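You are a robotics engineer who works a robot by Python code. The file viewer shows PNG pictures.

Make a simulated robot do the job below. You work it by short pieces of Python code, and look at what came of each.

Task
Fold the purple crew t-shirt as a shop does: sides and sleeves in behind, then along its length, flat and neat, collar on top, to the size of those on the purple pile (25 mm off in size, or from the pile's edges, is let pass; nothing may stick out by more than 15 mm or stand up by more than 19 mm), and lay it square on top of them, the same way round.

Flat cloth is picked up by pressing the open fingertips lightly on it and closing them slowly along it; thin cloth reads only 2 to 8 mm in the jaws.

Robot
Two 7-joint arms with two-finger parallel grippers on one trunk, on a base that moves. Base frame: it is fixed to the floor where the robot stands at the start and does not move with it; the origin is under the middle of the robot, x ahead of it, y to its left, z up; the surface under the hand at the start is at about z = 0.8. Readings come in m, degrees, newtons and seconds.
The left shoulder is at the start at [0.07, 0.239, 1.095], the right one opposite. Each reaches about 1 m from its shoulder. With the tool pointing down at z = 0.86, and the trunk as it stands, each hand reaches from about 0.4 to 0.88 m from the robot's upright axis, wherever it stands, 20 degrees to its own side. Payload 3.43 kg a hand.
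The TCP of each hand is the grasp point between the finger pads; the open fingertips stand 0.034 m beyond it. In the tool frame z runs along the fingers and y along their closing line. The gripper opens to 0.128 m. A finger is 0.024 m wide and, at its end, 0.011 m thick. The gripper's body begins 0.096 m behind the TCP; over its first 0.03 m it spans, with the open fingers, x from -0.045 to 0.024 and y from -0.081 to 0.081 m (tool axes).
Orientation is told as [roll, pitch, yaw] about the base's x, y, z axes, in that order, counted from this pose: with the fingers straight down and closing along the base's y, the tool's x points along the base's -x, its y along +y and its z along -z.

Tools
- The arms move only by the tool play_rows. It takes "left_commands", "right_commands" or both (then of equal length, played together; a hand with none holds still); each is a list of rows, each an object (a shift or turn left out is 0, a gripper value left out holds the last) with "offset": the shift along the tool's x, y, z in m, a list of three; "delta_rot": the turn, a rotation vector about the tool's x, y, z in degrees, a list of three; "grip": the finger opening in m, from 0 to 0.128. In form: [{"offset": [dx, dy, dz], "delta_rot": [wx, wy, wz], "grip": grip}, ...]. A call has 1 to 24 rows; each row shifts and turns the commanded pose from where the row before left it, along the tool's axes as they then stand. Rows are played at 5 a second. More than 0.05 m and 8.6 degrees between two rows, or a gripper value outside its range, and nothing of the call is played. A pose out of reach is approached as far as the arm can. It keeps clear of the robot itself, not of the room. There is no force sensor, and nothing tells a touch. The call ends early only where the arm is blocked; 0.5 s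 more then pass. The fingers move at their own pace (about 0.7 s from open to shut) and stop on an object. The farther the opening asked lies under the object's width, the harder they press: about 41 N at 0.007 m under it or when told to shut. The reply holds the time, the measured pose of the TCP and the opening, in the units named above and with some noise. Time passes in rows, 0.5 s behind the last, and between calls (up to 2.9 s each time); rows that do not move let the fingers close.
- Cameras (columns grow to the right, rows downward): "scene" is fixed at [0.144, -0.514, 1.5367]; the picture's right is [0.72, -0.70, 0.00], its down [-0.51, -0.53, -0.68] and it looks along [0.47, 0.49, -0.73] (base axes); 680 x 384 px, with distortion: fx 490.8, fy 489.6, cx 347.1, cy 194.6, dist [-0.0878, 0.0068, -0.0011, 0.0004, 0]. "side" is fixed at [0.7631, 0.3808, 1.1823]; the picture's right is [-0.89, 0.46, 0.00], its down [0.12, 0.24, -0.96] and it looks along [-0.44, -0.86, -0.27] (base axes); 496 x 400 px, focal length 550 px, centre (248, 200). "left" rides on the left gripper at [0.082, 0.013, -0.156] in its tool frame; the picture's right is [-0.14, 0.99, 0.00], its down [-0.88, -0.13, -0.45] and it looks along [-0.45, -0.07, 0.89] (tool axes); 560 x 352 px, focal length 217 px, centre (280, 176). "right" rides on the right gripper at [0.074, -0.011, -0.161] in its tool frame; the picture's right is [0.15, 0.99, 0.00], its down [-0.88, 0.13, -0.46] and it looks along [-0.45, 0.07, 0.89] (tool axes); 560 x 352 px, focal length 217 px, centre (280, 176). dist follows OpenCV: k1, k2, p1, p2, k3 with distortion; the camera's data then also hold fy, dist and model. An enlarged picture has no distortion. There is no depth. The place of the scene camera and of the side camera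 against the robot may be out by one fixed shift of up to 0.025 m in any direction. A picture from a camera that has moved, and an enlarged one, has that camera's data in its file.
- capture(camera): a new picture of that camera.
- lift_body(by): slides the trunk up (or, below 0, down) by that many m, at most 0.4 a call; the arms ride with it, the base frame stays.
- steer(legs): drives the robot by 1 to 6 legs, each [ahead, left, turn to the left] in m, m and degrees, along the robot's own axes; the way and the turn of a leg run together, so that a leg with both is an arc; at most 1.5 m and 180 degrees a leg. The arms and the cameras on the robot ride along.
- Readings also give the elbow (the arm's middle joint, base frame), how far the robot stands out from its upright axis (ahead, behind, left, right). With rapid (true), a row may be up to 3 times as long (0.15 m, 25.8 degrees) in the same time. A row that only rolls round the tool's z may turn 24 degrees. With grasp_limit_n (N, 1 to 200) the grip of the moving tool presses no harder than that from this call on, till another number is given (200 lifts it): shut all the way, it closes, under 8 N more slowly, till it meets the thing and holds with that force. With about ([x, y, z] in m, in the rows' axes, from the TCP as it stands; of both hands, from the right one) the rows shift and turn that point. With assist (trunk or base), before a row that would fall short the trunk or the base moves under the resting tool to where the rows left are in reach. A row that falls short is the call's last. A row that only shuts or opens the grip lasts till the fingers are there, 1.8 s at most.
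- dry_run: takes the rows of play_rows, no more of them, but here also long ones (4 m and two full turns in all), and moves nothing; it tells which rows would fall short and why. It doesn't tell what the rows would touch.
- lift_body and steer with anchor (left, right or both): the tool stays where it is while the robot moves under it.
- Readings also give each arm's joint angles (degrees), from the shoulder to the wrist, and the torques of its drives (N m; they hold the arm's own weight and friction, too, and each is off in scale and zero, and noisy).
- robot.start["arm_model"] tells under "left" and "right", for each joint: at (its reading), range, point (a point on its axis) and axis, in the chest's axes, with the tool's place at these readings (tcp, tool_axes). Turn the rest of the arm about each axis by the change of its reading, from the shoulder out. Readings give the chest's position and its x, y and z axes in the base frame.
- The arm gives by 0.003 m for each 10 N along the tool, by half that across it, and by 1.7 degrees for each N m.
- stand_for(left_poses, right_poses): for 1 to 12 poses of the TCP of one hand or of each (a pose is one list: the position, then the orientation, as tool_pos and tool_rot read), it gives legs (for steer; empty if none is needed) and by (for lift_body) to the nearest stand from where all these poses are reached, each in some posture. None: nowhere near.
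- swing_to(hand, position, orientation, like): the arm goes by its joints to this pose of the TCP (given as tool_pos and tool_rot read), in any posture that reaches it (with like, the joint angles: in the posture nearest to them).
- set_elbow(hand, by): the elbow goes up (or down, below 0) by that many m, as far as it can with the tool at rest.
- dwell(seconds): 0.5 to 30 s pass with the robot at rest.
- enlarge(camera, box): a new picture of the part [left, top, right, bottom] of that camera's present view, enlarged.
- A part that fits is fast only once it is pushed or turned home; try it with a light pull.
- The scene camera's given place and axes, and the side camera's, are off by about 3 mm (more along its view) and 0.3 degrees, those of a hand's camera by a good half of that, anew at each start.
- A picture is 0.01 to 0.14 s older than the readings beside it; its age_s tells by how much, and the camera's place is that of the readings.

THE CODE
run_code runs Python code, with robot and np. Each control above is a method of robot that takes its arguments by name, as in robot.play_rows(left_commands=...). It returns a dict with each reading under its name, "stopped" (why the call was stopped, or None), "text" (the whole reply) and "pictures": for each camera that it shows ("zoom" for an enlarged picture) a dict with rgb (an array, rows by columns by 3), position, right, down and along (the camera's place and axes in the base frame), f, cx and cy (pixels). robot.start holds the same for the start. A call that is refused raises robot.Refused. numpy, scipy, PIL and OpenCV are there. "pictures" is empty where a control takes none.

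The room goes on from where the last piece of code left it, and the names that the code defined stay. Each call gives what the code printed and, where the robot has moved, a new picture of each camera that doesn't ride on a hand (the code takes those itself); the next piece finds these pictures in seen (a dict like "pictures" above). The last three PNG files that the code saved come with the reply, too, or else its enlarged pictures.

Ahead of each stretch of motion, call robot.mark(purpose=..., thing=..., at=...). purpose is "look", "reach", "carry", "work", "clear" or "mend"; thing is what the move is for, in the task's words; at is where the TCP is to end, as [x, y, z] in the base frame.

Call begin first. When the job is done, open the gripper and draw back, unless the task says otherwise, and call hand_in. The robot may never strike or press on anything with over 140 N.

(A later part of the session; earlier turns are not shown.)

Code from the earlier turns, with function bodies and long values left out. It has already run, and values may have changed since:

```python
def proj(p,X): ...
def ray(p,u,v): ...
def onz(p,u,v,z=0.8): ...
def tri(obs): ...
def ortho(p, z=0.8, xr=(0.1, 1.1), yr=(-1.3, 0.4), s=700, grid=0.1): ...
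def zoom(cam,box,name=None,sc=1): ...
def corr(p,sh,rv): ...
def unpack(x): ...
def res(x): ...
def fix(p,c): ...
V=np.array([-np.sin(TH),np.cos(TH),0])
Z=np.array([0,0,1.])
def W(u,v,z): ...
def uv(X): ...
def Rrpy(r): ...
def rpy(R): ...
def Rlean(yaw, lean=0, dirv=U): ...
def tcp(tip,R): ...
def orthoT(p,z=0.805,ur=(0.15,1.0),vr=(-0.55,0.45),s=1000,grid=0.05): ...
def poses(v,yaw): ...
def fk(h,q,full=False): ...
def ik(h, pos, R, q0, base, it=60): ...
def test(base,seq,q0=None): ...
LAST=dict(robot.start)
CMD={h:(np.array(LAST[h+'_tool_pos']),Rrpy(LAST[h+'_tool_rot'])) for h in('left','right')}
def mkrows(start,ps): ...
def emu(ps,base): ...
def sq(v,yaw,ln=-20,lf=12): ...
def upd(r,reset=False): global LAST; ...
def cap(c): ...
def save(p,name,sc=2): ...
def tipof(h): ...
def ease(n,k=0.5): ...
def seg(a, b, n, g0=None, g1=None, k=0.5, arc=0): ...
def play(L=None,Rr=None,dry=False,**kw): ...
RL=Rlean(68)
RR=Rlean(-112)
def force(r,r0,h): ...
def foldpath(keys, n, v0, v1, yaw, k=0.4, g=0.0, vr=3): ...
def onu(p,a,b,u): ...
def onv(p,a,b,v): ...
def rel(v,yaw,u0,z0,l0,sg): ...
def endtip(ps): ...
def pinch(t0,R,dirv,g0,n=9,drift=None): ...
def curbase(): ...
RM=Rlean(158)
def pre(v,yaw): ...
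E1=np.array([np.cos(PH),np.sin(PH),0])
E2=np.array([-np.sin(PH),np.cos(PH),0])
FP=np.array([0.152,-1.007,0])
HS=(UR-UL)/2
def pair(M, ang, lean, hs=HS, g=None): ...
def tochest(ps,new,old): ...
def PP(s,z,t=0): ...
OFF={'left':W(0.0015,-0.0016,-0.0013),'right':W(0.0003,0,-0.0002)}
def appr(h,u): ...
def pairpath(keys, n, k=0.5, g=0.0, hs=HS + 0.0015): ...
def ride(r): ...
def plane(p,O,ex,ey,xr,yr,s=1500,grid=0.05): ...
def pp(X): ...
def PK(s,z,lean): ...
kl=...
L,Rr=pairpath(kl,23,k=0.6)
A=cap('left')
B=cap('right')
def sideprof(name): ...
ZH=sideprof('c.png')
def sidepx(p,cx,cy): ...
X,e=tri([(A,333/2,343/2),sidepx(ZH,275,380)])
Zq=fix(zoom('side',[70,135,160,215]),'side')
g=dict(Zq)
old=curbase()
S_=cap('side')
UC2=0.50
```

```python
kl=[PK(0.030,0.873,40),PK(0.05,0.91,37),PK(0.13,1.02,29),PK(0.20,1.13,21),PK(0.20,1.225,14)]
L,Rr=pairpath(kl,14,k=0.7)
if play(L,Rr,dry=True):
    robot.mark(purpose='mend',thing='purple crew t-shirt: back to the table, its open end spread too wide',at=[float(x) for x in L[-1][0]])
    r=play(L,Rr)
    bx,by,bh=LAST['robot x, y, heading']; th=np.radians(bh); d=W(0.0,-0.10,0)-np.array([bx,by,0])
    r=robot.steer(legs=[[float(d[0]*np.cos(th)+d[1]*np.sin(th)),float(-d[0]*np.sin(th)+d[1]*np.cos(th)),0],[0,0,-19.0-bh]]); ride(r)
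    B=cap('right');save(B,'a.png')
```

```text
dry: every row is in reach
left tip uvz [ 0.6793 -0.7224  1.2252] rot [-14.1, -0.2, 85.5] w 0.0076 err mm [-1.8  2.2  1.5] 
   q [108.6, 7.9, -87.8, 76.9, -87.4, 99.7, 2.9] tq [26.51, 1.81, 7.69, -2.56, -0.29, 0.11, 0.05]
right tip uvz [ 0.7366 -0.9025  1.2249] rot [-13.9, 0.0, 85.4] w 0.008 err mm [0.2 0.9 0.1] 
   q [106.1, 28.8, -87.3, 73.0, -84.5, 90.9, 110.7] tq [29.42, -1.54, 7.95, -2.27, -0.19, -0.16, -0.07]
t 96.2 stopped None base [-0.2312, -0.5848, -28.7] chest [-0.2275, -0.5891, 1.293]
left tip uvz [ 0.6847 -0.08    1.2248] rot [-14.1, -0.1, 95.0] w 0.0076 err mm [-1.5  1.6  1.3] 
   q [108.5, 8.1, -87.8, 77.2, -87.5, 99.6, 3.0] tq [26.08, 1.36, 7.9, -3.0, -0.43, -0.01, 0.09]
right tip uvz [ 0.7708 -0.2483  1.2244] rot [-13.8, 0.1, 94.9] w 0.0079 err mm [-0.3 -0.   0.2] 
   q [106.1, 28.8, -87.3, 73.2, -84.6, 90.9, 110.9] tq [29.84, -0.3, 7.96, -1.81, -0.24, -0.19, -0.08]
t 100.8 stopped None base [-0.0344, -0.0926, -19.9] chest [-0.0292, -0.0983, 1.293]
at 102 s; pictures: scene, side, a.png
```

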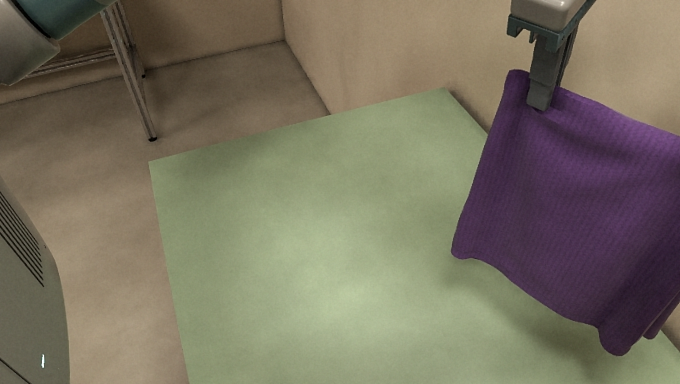

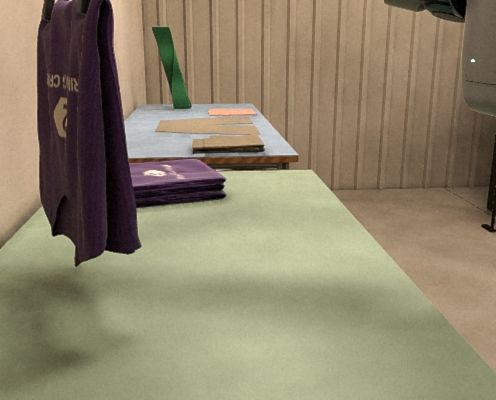

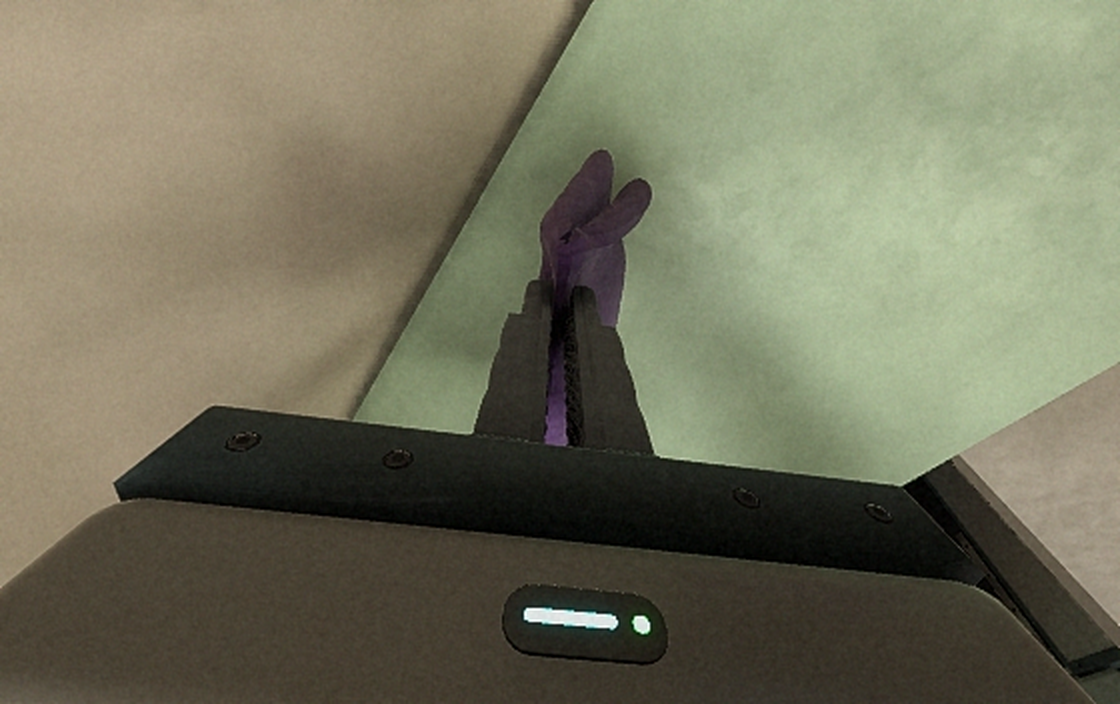

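```python
def curpair():
    tl=tipof('left')-OFF['left'];tr=tipof('right')-OFF['right'];n=tl-tr
    return (tl+tr)/2,np.degrees(np.arctan2(n[1],n[0]))-90
M,a0=curpair()
L,Rr=pairpath([list(M)+[a0,14],list(W(0.59,0.02,1.20))+[42,8],list(W(UC2,0.13,1.155))+[68,5]],14,k=0.9)
L2,R2_=pairpath([list(W(UC2,v,z))+[68,l] for v,z,l in[(0.13,1.155,5),(0.118,1.105,6),(0.06,1.05,10),(-0.06,0.935,17),(-0.15,0.855,22),(-0.205,0.8165,25)]],18,k=0.6)
if play(L[1::2]+L2[1::2],Rr[1::2]+R2_[1::2],dry=True):
    robot.mark(purpose='mend',thing='purple crew t-shirt: lay it on the table to refold it',at=[float(x) for x in L2[-1][0]])
    r=play(L,Rr); r=play(L2,R2_)
    S=cap('scene');orthoT(S,z=0.812,ur=(0.3,0.75),vr=(-0.3,0.25),s=1800,grid=0.02).save('c.png')
    Z2=fix(zoom('side',[110,240,380,400],'b.png',2.2),'side')
```

```text
dry: every row is in reach
left tip uvz [0.4057 0.1292 1.1542] rot [-5.1, -0.2, 158.0] w 0.0075 err mm [-1.2  0.8  0.5] 
   q [114.6, 45.6, -93.8, 134.6, -68.4, 93.2, 85.5] tq [15.89, -3.27, 6.86, -4.39, -0.3, 0.06, 0.26]
right tip uvz [0.5936 0.1291 1.1551] rot [-5.0, -0.1, 158.0] w 0.0078 err mm [-1.1 -0.9  0.3] 
   q [101.5, -9.8, -85.1, 64.4, -80.0, 92.4, 77.8] tq [28.58, 3.42, 7.65, -2.12, 0.06, 0.02, -0.08]
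t 108.2 stopped None base [-0.0345, -0.0927, -19.9] chest [-0.0297, -0.0959, 1.2925]
left tip uvz [ 0.4052 -0.2062  0.816 ] rot [-25.1, 0.0, 158.2] w 0.0075 err mm [-1.7  0.3  0.8] 
   q [77.8, -19.3, -115.7, 84.0, -93.6, 91.9, 104.5] tq [19.3, -1.69, 7.03, 1.11, -0.11, 0.19, 0.11]
right tip uvz [ 0.5944 -0.2068  0.8173] rot [-24.9, 0.0, 157.9] w 0.0078 err mm [-0.4 -1.8  1. ] 
   q [67.4, 42.0, -92.4, 97.9, -95.3, 53.9, 55.1] tq [23.6, 3.45, 8.13, 1.1, 0.13, -0.28, -0.07]
t 113.6 stopped None base [-0.0345, -0.0927, -19.9] chest [-0.0317, -0.1001, 1.2931]
at 114 s; pictures: scene, side, c.png, b.png
```

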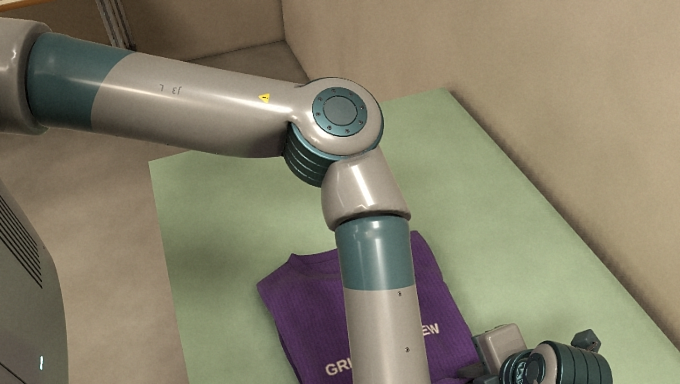

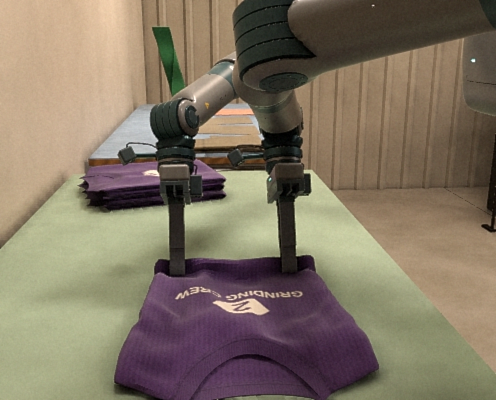

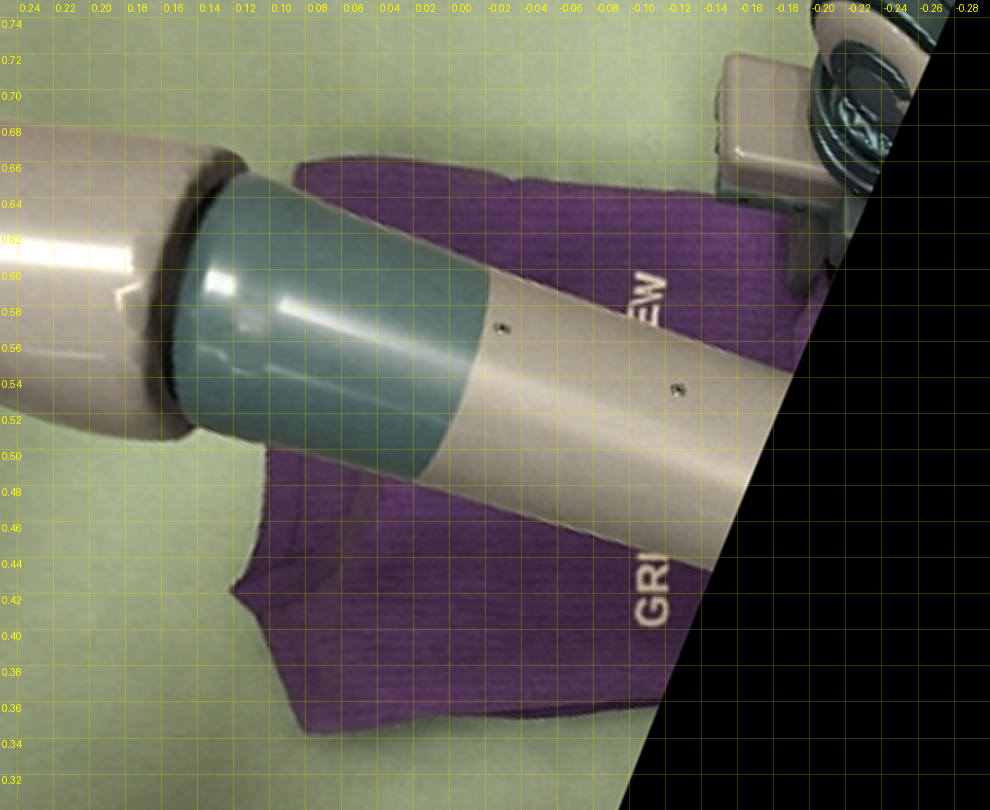

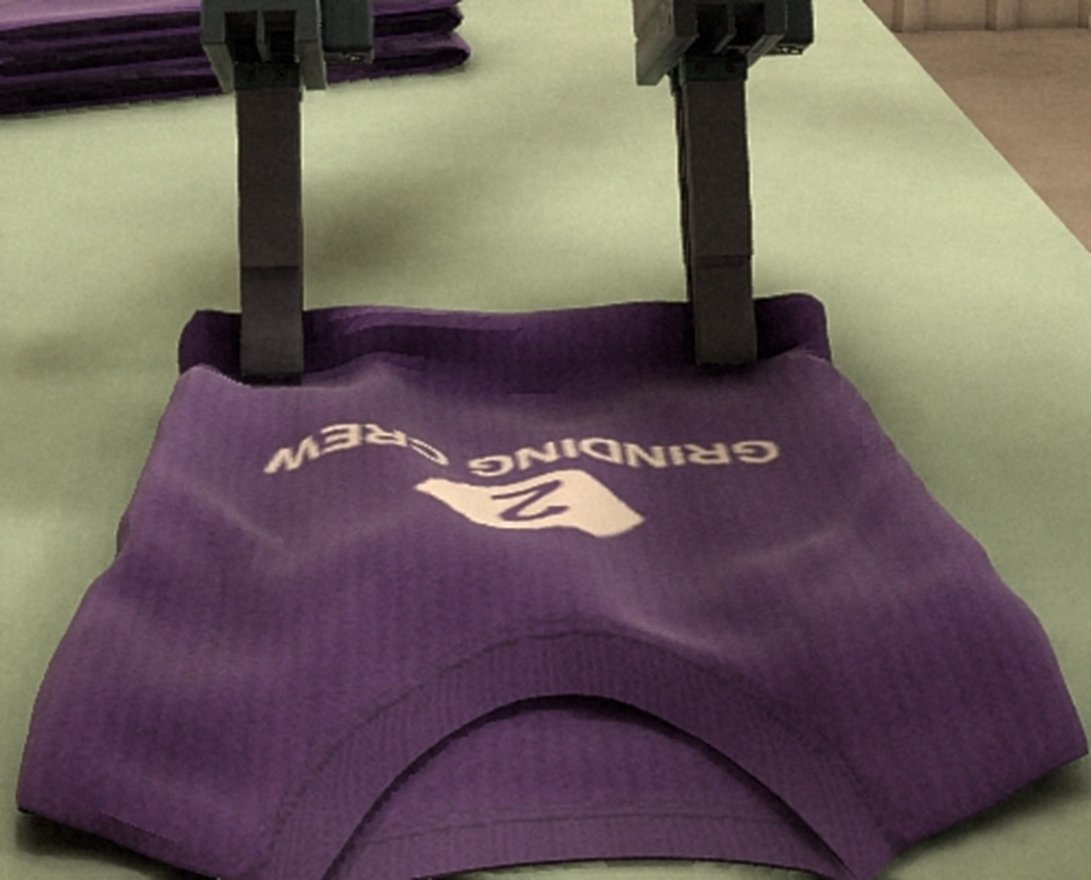

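```python
def relpair(M,ang,l0,hs=HS+0.0015,g1=0.06,sg=-1):
    d=np.array([np.cos(np.radians(ang)),np.sin(np.radians(ang)),0]); L=[];Rr=[]
    for du,dz,l,g in [(0.006,0.003,l0,0.022),(0.016,0.009,l0*0.85,0.04),(0.028,0.018,l0*0.6,g1),(0.037,0.036,l0*0.3,g1),(0.037,0.062,0,g1)]:
        a,b=pair(M+sg*du*d+dz*Z,ang,l,hs,g); L.append((a[0]+OFF['left'],a[1],g));Rr.append((b[0]+OFF['right'],b[1],g))
    return L,Rr
M,a0=curpair(); L,Rr=relpair(M,68,25)
L2=seg(endtip(L),(W(0.44,0.27,0.93),RL),13,0.06,0.055,k=0.4,arc=0.02);R2_=seg(endtip(Rr),(W(0.62,0.06,0.86),RM),13,0.06,0.05,k=0.4,arc=0.03)
if play(L+L2,Rr+R2_,dry=True):
    robot.mark(purpose='clear',thing='purple crew t-shirt',at=[float(x) for x in L[-1][0]])
    r=play(L,Rr)
    robot.mark(purpose='mend',thing='purple crew t-shirt: reach for its far shoulder to open it',at=[float(x) for x in R2_[-1][0]])
    r=play(L2,R2_)
    A=cap('left');B=cap('right');save(B,'a.png');save(A,'b.png')
    Z2=fix(zoom('side',[100,240,390,400],'c.png',2.2),'side')
```

```text
dry: every row is in reach
left tip uvz [ 0.4062 -0.2415  0.8775] rot [-0.2, 0.2, 158.2] w 0.0605 err mm [-0.9  2.   0.3] 
   q [82.1, -6.5, -105.3, 103.8, -101.7, 78.3, 110.3] tq [21.37, -0.51, 8.09, 0.95, -0.2, -0.14, 0.05]
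right tip uvz [ 0.5942 -0.2418  0.8789] rot [0.1, 0.1, 157.8] w 0.0598 err mm [-0.7  0.3  0.6] 
   q [81.0, 35.0, -99.3, 102.7, -101.0, 77.7, 72.3] tq [25.02, 1.34, 8.38, -0.05, -0.13, 0.11, 0.02]
t 116.0 stopped None base [-0.0345, -0.0927, -19.9] chest [-0.0311, -0.0998, 1.292]
left tip uvz [0.4386 0.2717 0.9306] rot [0.0, 0.1, 68.1] w 0.0554 err mm [-1.4  1.8  0.6] 
   q [102.0, 65.6, -121.6, 127.8, -99.3, 70.5, -30.0] tq [13.69, -3.1, 7.13, 0.64, -0.19, 0.0, -0.01]
right tip uvz [0.6186 0.06   0.8611] rot [0.0, 0.2, 158.1] w 0.0505 err mm [-1.5 -0.   1.1] 
   q [78.1, -5.0, -97.9, 65.5, -98.5, 78.7, 74.5] tq [28.36, -2.16, 7.36, 0.69, -0.16, -0.03, -0.02]
t 119.9 stopped None base [-0.0345, -0.0927, -19.9] chest [-0.0299, -0.0956, 1.2942]
at 120 s; pictures: scene, side, a.png, b.png, c.png
```

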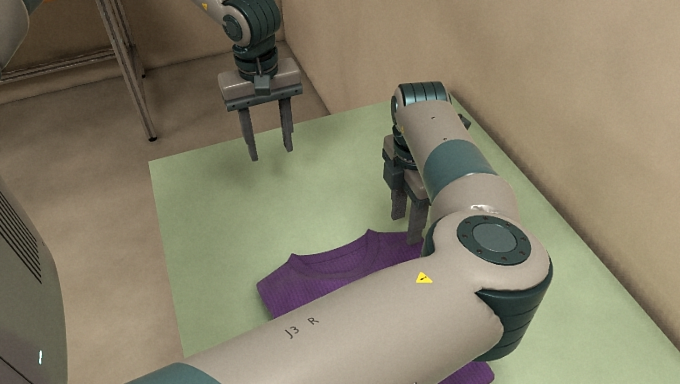

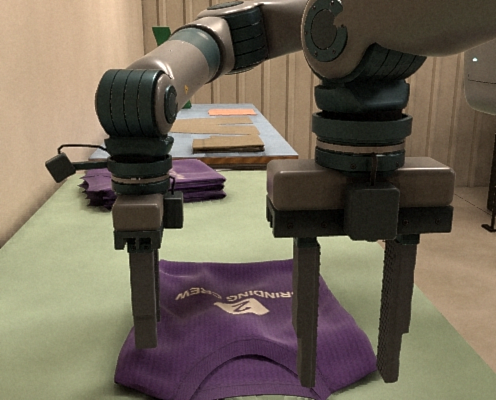

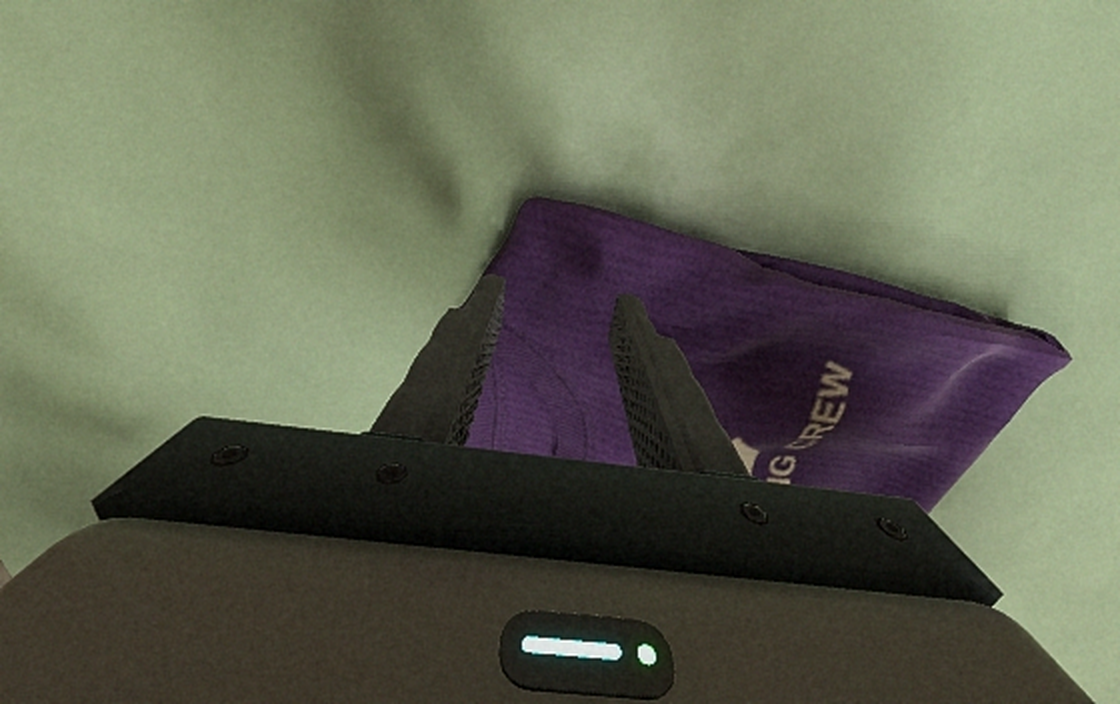

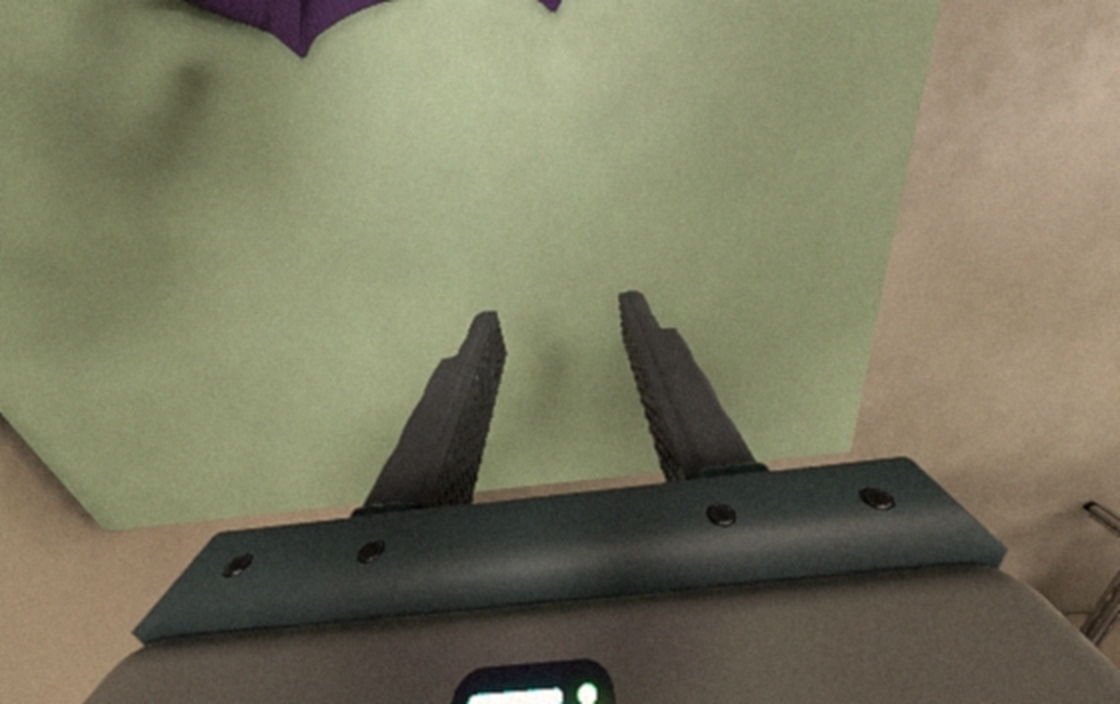

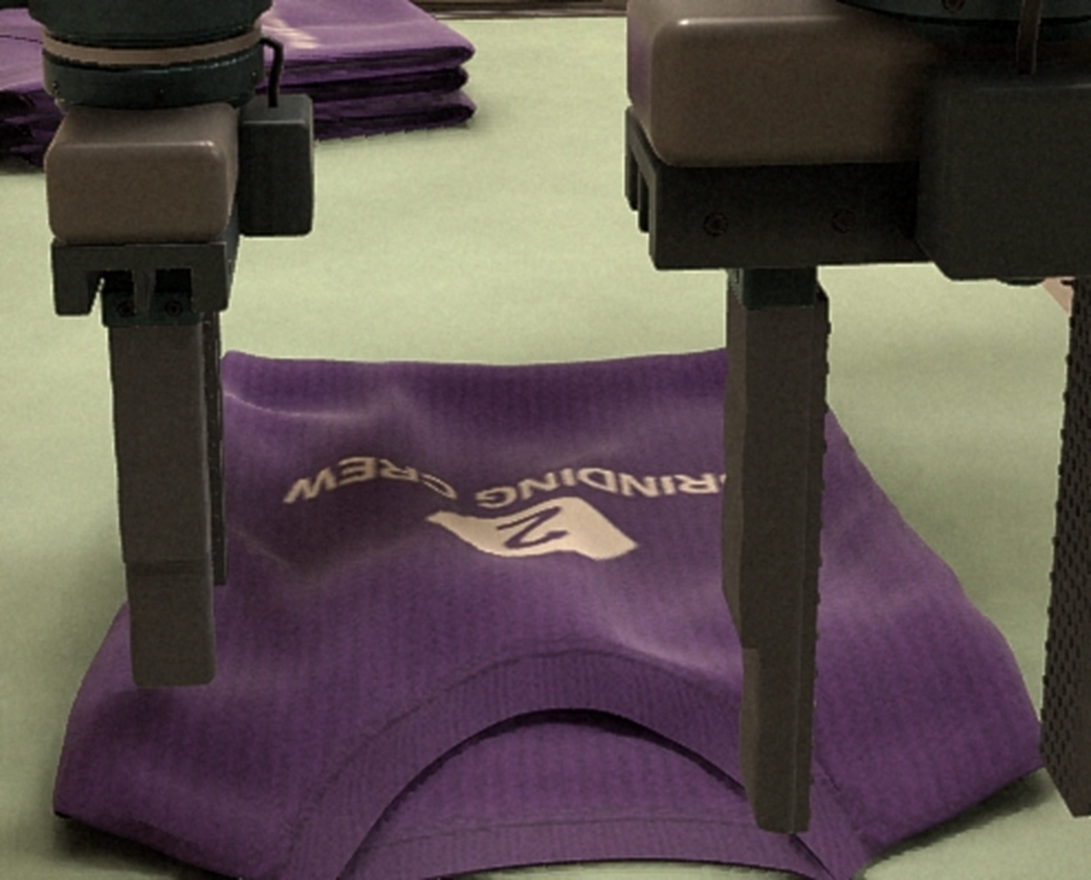

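```python
Zs=fix(zoom('scene',[240,215,430,325],'a.png',2),'scene')
orthoT(B,z=0.815,ur=(0.5,0.72),vr=(-0.27,0.17),s=2500,grid=0.02).save('b.png')
Zq=fix(zoom('side',[105,335,205,400]),'side');g=dict(Zq); g['rgb']=(255*(Zq['rgb']/255.)**0.55).astype('u1');save(g,'c.png')
S=cap('scene')
print(uv(tri([(A,303/2,57/2),(S,369,229)])[0]),uv(tri([(A,556/2,12/2),(S,292,254)])[0]))
```

```text
[0.57757048 0.12761853 0.80403142] [0.42176067 0.1276917  0.8031123 ]
at 120 s; pictures: a.png, b.png, c.png
```

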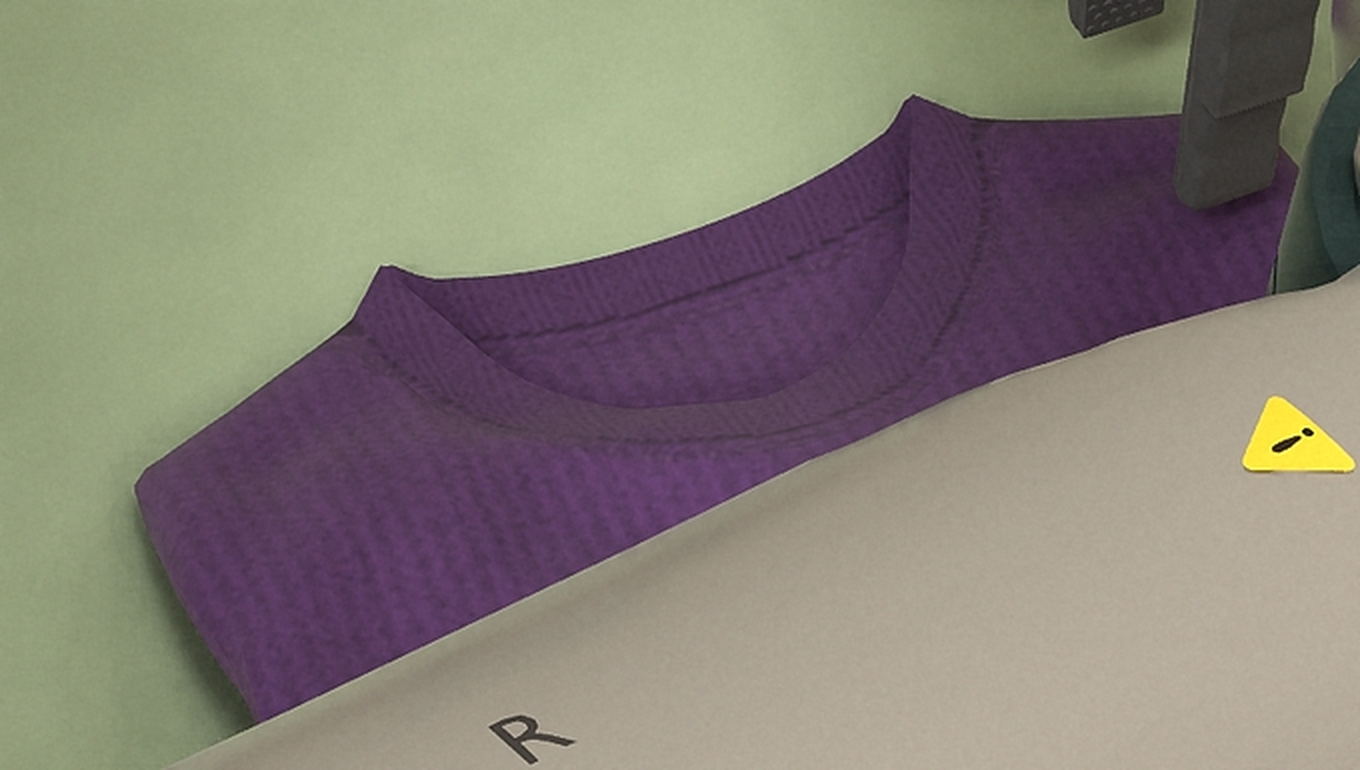

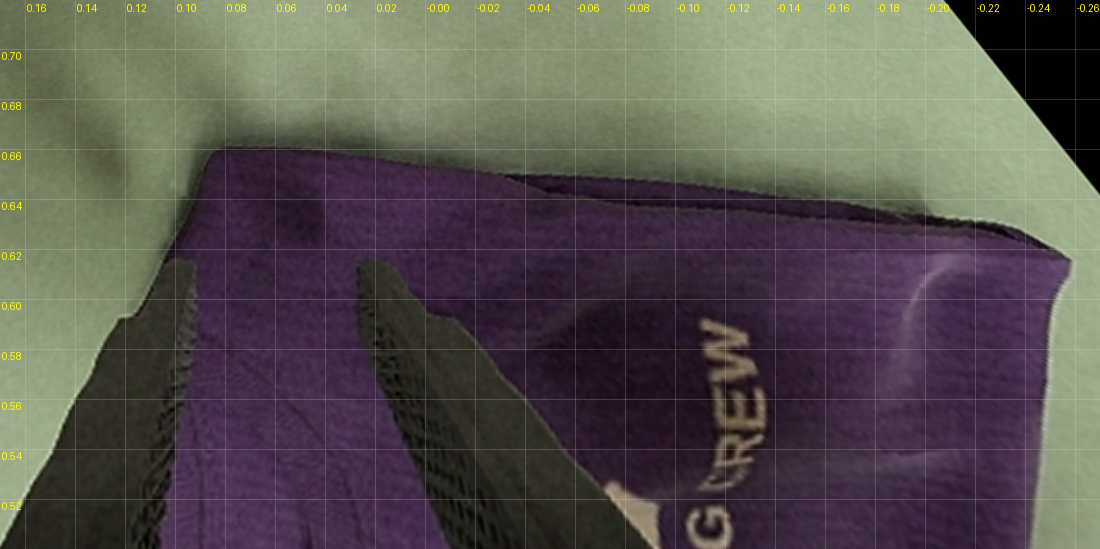

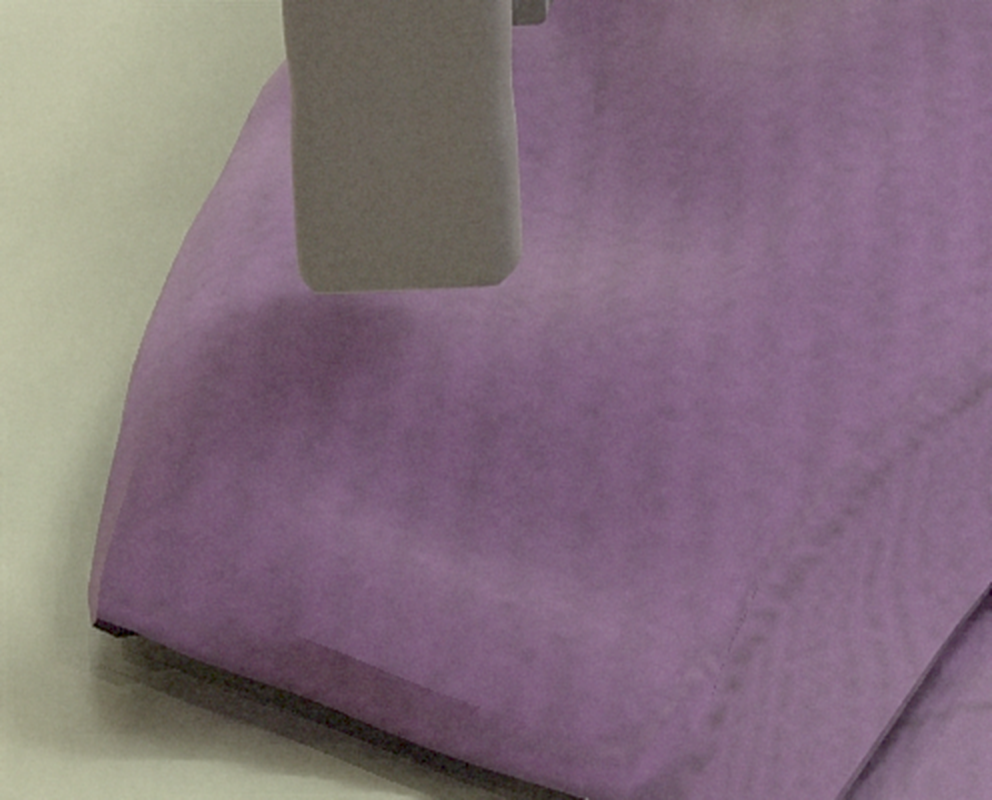

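```python
def appr2(h,tip,R,g,dirv,drift,n1,zc,npinch=8,arc=0.01):
    o=OFF[h]; a=(tipof(h),CMD[h][1]); t=np.array(tip); t[2]=0
    p1=t+(zc+0.035)*Z+o;p2=t+(zc+0.007)*Z+o;p3=t+zc*Z+o
    return seg(a,(p1,R),n1,LAST[h+'_width'],g,k=0.3,arc=arc)+seg((p1,R),(p2,R),2,g,g,k=0)+seg((p2,R),(p3,R),1,g,g)+pinch(p3,R,dirv,g,n=npinch,drift=drift)
L=appr2('left',W(0.372,0.064,0),RM,0.042,-V,0.017,12,0.8015,7);Rr=appr2('right',W(0.630,0.066,0),RM,0.042,-V,0.017,12,0.8015,7,arc=0)
print(len(L))
if play(L,Rr,dry=True):
    robot.mark(purpose='mend',thing='purple crew t-shirt: pinch both shoulders to open it',at=[float(x) for x in L[-1][0]])
    r=play(L,Rr)
    A=cap('left');B=cap('right');save(B,'a.png');save(A,'b.png')
```

```text
24
dry: every row is in reach
left tip uvz [0.372  0.0465 0.8082] rot [0.0, 0.3, 158.1] w 0.008 err mm [-1.6  1.1  8. ] 
   q [73.4, 33.6, -112.7, 131.1, -122.6, 76.8, 101.9] tq [11.23, 1.01, 2.14, 1.66, -0.04, -1.05, 0.03]
right tip uvz [0.6293 0.0515 0.8086] rot [-0.2, -0.2, 158.2] w 0.0065 err mm [-0.9  2.4  7.3] 
   q [73.9, -6.1, -99.4, 58.3, -99.7, 75.1, 69.2] tq [21.23, 0.63, 2.72, -1.38, -0.48, 0.63, -0.08]
t 129.5 stopped None base [-0.0345, -0.0926, -19.9] chest [-0.0322, -0.0953, 1.293]
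at 130 s; pictures: scene, side, a.png, b.png
```

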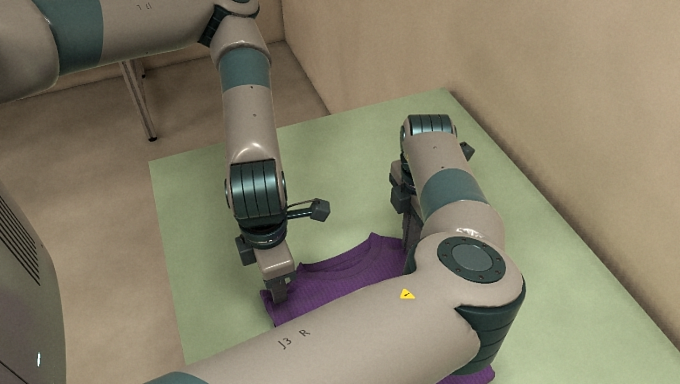

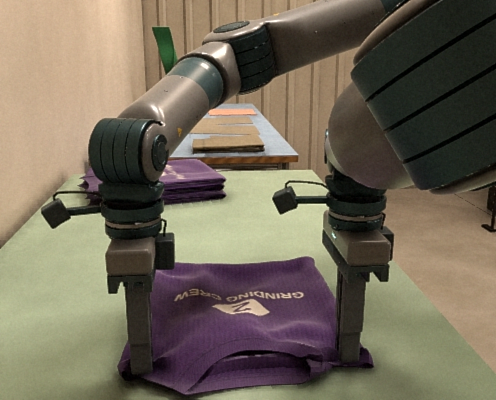

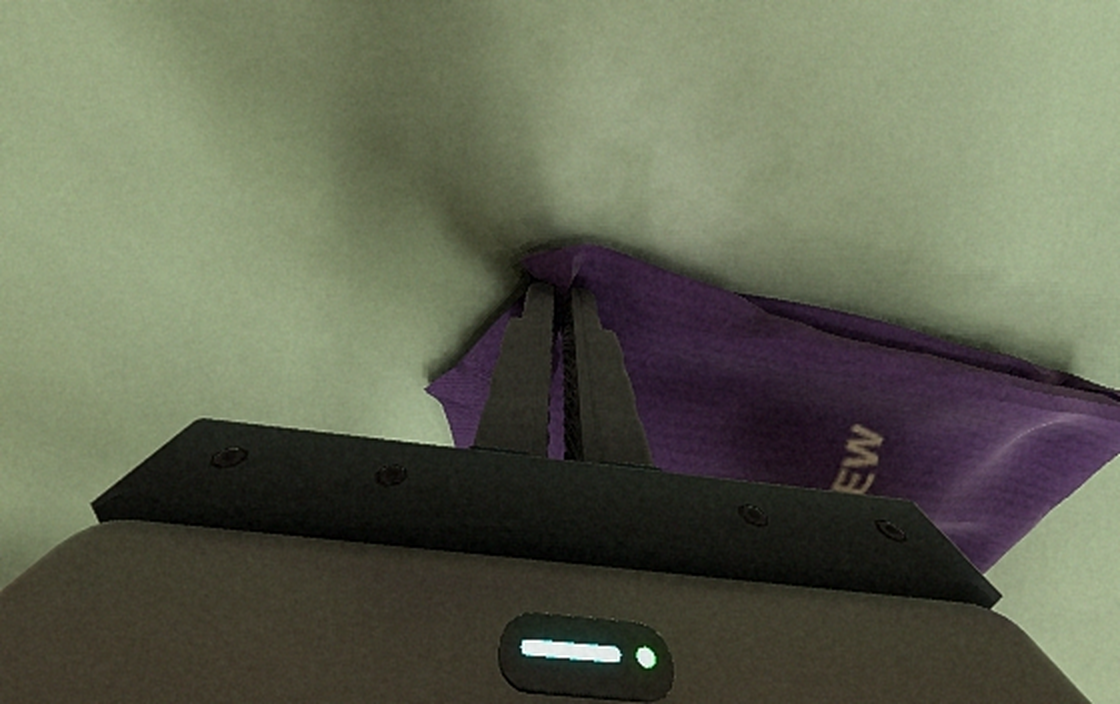

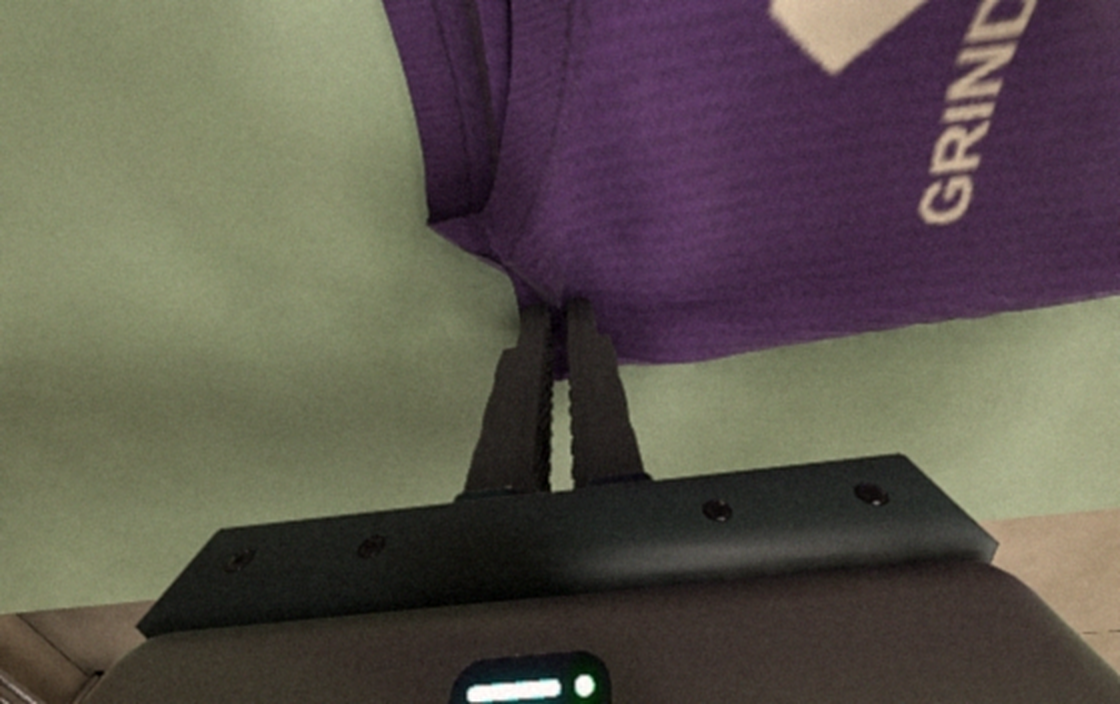

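```python
M,a0=curpair(); HS2=0.129+0.001; print(uv(M),a0)
L,Rr=pairpath([list(M)+[a0,0],list(W(0.501,0.04,0.84))+[68,0],list(W(0.501,-0.015,0.925))+[68,0],list(W(0.501,-0.08,1.0))+[68,0]],9,k=0.6,hs=HS2)
robot.mark(purpose='mend',thing='purple crew t-shirt: open the length fold',at=[float(x) for x in L[-1][0]])
r=play(L,Rr)
B=cap('right');save(B,'a.png')
Zq=fix(zoom('side',[90,150,400,400]),'side');g=dict(Zq); g['rgb']=(255*(Zq['rgb']/255.)**0.6).astype('u1');save(g,'c.png')
```

```text
[0.501  0.048  0.8015] 68.44414443311192
left tip uvz [ 0.3711 -0.081   0.9996] rot [-0.1, -0.1, 158.1] w 0.0025 err mm [-1.3  0.5  0.9] 
   q [90.7, 14.6, -95.6, 132.7, -93.3, 85.8, 115.8] tq [19.84, 1.6, 7.71, 0.6, -0.16, -0.17, 0.03]
right tip uvz [ 0.6306 -0.081   1.0003] rot [0.1, 0.0, 158.2] w 0.0039 err mm [-0.7 -1.   0.5] 
   q [89.2, 14.8, -92.5, 87.7, -91.0, 87.3, 75.3] tq [29.43, -0.29, 8.37, -1.0, -0.16, 0.07, -0.03]
t 131.9 stopped None base [-0.0345, -0.0927, -19.9] chest [-0.03, -0.0979, 1.297]
at 132 s; pictures: scene, side, a.png, c.png
```

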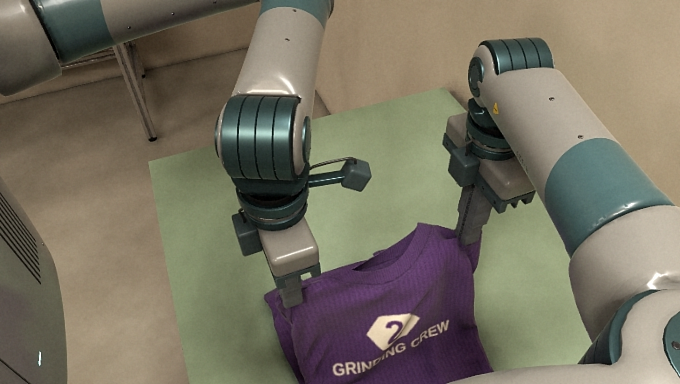

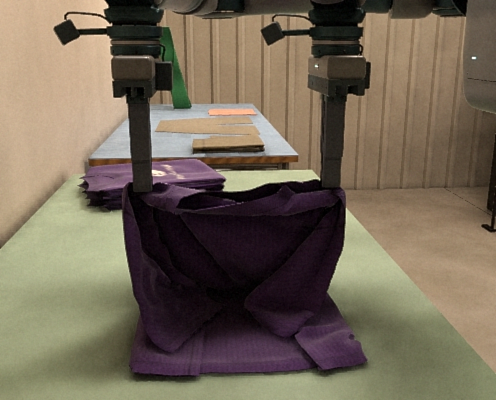

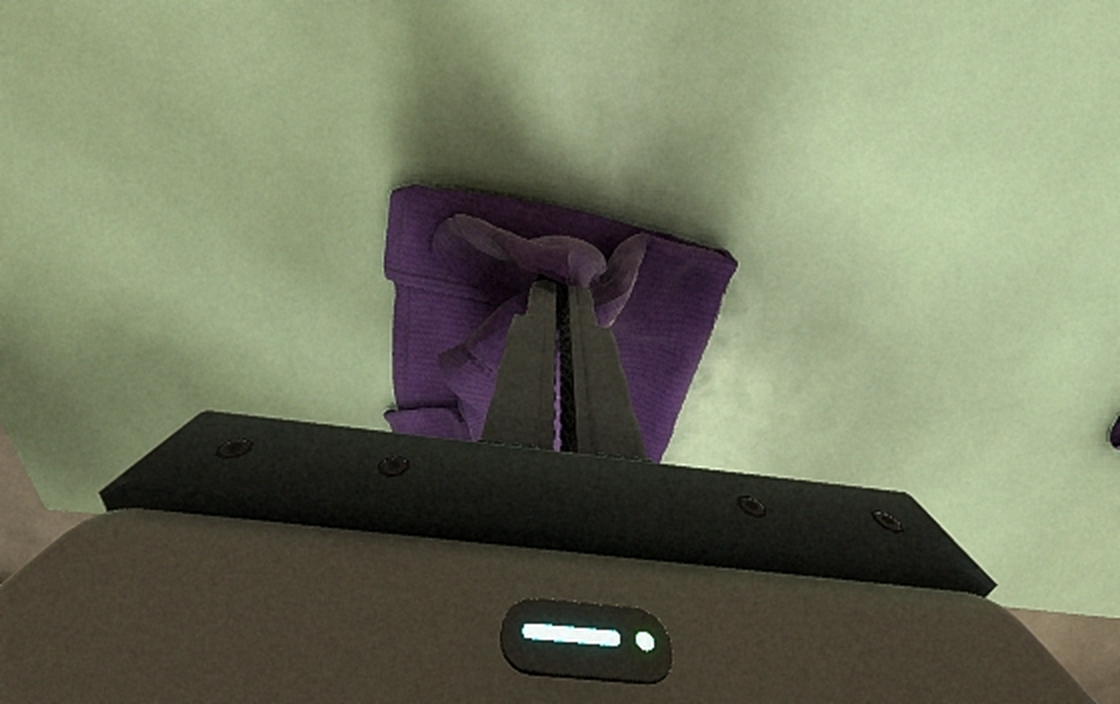

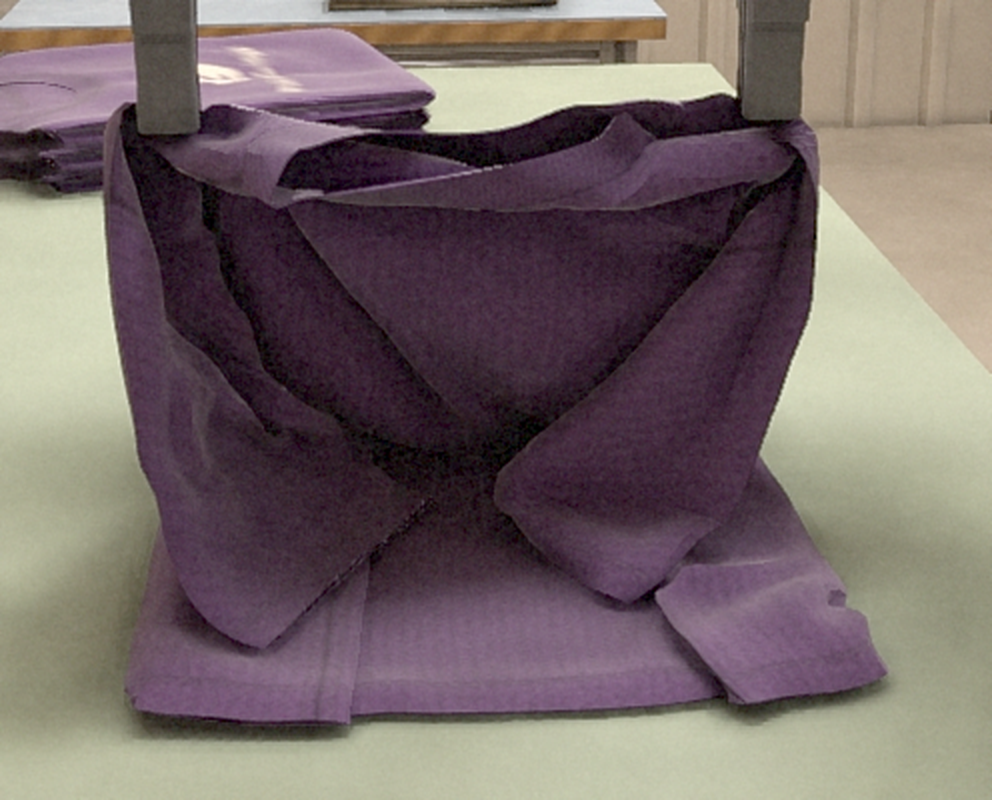

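```python
L,Rr=pairpath([list(W(0.501,-0.08,1.0))+[68,0],list(W(0.501,-0.135,1.05))+[68,0]],3,k=0.5,hs=HS2)
old=curbase(); new=(old[0]+W(0,-0.2,0)[0],old[1]+W(0,-0.2,0)[1],old[2],old[3])
kd=[list(W(0.501,v,z))+[68,l] for v,z,l in[(-0.335,1.05,0),(-0.41,0.96,0),(-0.485,0.87,2),(-0.525,0.815,4)]]
L2,R2_=pairpath(kd,10,hs=HS2)
if play(L+tochest(L2,new,old),Rr+tochest(R2_,new,old),dry=True):
    robot.mark(purpose='mend',thing='purple crew t-shirt: open the length fold',at=[float(x) for x in L2[-1][0]])
    r=play(L,Rr)
    bx,by,bh=LAST['robot x, y, heading']; th=np.radians(bh); d=W(0,-0.2,0)
    r=robot.steer(legs=[[float(d[0]*np.cos(th)+d[1]*np.sin(th)),float(-d[0]*np.sin(th)+d[1]*np.cos(th)),0]]); ride(r)
    M,a0=curpair(); kd[0]=list(M)+[a0,0]
    L2,R2_=pairpath(kd,11,hs=HS2); r=play(L2,R2_)
    Zq=fix(zoom('side',[90,170,400,400]),'side');g=dict(Zq); g['rgb']=(255*(Zq['rgb']/255.)**0.7).astype('u1');save(g,'c.png')
```

```text
dry: every row is in reach
left tip uvz [ 0.3709 -0.136   1.0498] rot [-0.1, -0.1, 158.1] w 0.0025 err mm [-1.5  0.6  1.1] 
   q [94.9, 7.0, -90.1, 126.6, -85.9, 87.7, 117.1] tq [20.5, 1.29, 7.82, -1.29, -0.02, -0.1, 0.06]
right tip uvz [ 0.6304 -0.1371  1.0505] rot [0.1, 0.1, 158.1] w 0.0039 err mm [-1.  -2.1  0.7] 
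   q [92.9, 21.9, -90.2, 93.0, -87.6, 90.7, 73.4] tq [28.17, -0.09, 8.56, -1.65, -0.24, -0.04, 0.02]
t 134.2 stopped None base [-0.0345, -0.0926, -19.9] chest [-0.0303, -0.0986, 1.2969]
left tip uvz [ 0.3723 -0.3416  1.0489] rot [-0.2, -0.1, 158.0] w 0.0025 err mm [-1.5  1.6  1.3] 
   q [94.9, 7.0, -90.2, 126.5, -86.0, 87.7, 117.1] tq [20.72, 0.82, 7.28, -1.4, 0.01, 0.0, 0.0]
right tip uvz [ 0.6316 -0.3433  1.0505] rot [-0.1, 0.1, 158.0] w 0.0039 err mm [-0.3 -0.   0.2] 
   q [92.9, 21.9, -90.2, 93.0, -87.6, 90.7, 73.4] tq [28.48, -0.16, 9.0, -0.96, -0.13, -0.15, -0.08]
t 136.6 stopped None base [-0.1121, -0.2852, -19.6] chest [-0.106, -0.2891, 1.2969]
left tip uvz [ 0.3712 -0.5249  0.8154] rot [-3.9, 0.1, 158.0] w 0.0025 err mm [-1.4  1.7  1.7] 
   q [73.4, -20.1, -109.1, 87.0, -104.4, 80.1, 109.0] tq [16.95, -5.21, 7.45, 1.52, -0.01, -0.03, -0.05]
right tip uvz [ 0.6306 -0.5242  0.815 ] rot [-3.8, 0.2, 158.1] w 0.0039 err mm [-0.8  0.9  0.2] 
   q [73.8, 41.5, -97.7, 92.5, -101.7, 69.1, 55.6] tq [24.59, 2.89, 8.02, 0.07, -0.25, -0.09, 0.0]
t 140.4 stopped None base [-0.112, -0.285, -19.6] chest [-0.1066, -0.2889, 1.2962]
at 140 s; pictures: scene, side, c.png
```

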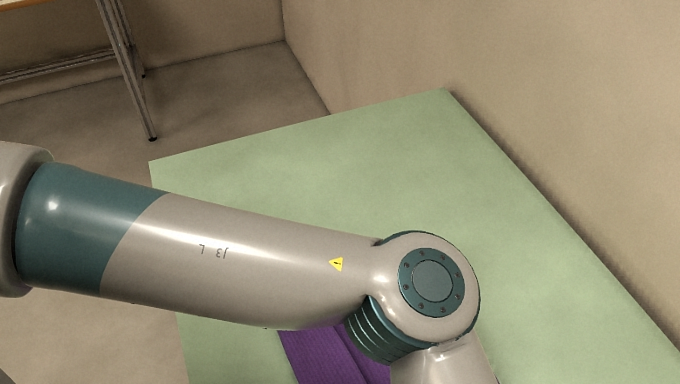

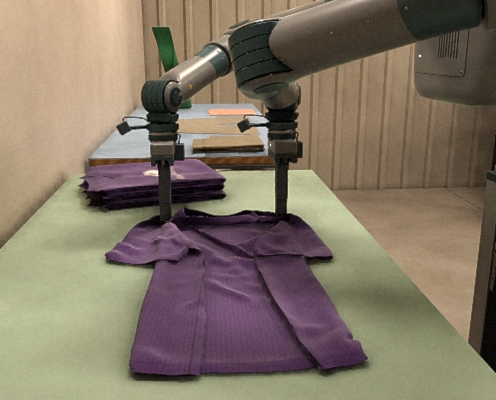

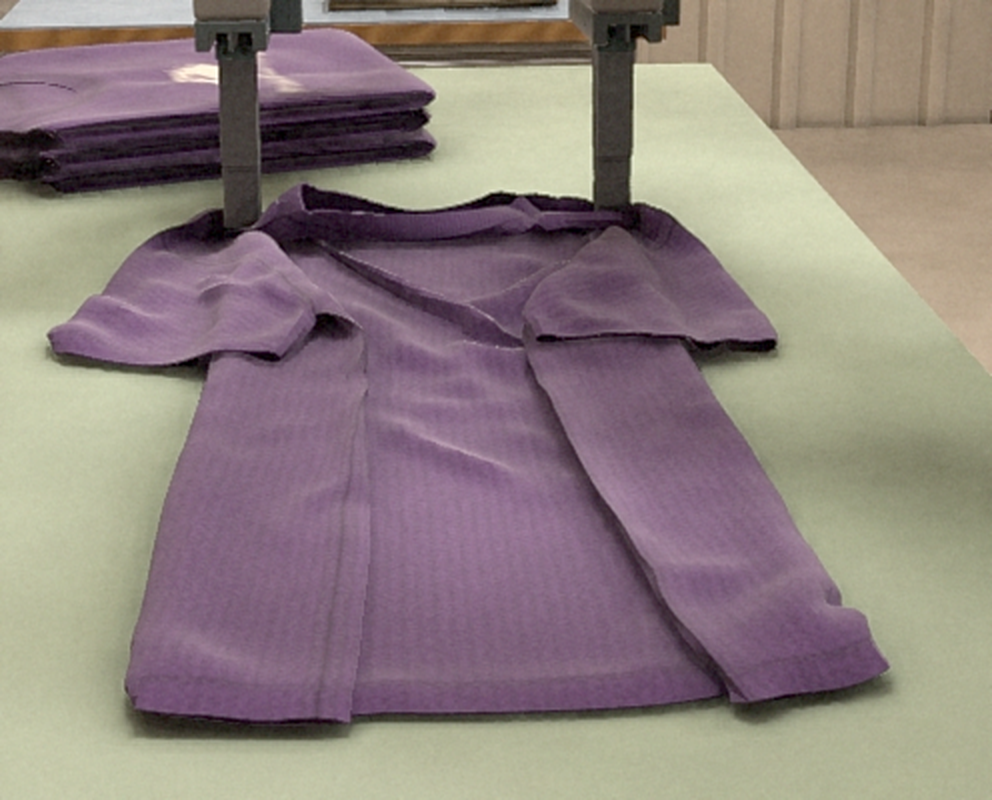

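```python
M,a0=curpair(); L=[];Rr=[]
for du,dz,l,g in [(0.007,0.002,2,0.02),(0.018,0.004,0,0.04),(0.034,0.009,-4,0.05),(0.05,0.022,-7,0.05),(0.05,0.055,-7,0.05)]:
    a,b=pair(M-du*V+dz*Z,68,l,HS2,g); L.append((a[0]+OFF['left'],a[1],g));Rr.append((b[0]+OFF['right'],b[1],g))
L2=seg(endtip(L),(W(0.58,0.0,0.96),RL),15,0.05,0.055,k=0.4,arc=0.03);R2_=seg(endtip(Rr),(W(0.62,-0.48,0.98),RR),15,0.05,0.055,k=0.4)
if play(L+L2,Rr+R2_,dry=True):
    robot.mark(purpose='clear',thing='purple crew t-shirt',at=[float(x) for x in L[-1][0]])
    r=play(L,Rr)
    robot.mark(purpose='mend',thing='purple crew t-shirt: reach for its far edge to shake the sides out',at=[float(x) for x in L2[-1][0]])
    r=play(L2,R2_)
    A=cap('left');B=cap('right');save(B,'a.png');save(A,'b.png')
    Zq=fix(zoom('side',[90,170,400,400]),'side');g=dict(Zq); g['rgb']=(255*(Zq['rgb']/255.)**0.7).astype('u1');save(g,'c.png')
```

```text
dry: every row is in reach
left tip uvz [ 0.3709 -0.5747  0.8702] rot [7.0, 0.2, 158.0] w 0.05 err mm [-1.7  1.9  1.5] 
   q [76.3, -19.1, -103.3, 91.4, -106.3, 75.3, 111.2] tq [18.85, -2.8, 8.1, 1.3, -0.28, -0.04, 0.07]
right tip uvz [ 0.6304 -0.5739  0.87  ] rot [6.9, 0.1, 158.1] w 0.0499 err mm [-0.9  1.   0.3] 
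   q [80.2, 42.9, -99.5, 96.4, -103.3, 80.7, 58.5] tq [24.37, 2.06, 7.96, -0.03, -0.13, 0.16, -0.03]
t 142.5 stopped None base [-0.112, -0.285, -19.6] chest [-0.1065, -0.2892, 1.2961]
left tip uvz [0.5783 0.0032 0.9613] rot [0.1, 0.3, 68.2] w 0.0541 err mm [-1.7  3.4  1.3] 
   q [94.6, 48.9, -106.4, 106.0, -90.6, 76.4, -35.4] tq [19.97, -1.02, 8.11, -0.53, -0.13, -0.08, 0.09]
right tip uvz [ 0.6191 -0.4784  0.9805] rot [0.0, -0.4, -111.9] w 0.0541 err mm [-0.9  1.8  0.5] 
   q [90.0, 38.7, -96.6, 102.3, -91.8, 83.8, -24.0] tq [25.9, 0.4, 8.67, -1.03, -0.06, -0.04, -0.12]
t 147.2 stopped None base [-0.112, -0.285, -19.6] chest [-0.1052, -0.2863, 1.2961]
at 147 s; pictures: scene, side, a.png, b.png, c.png
```

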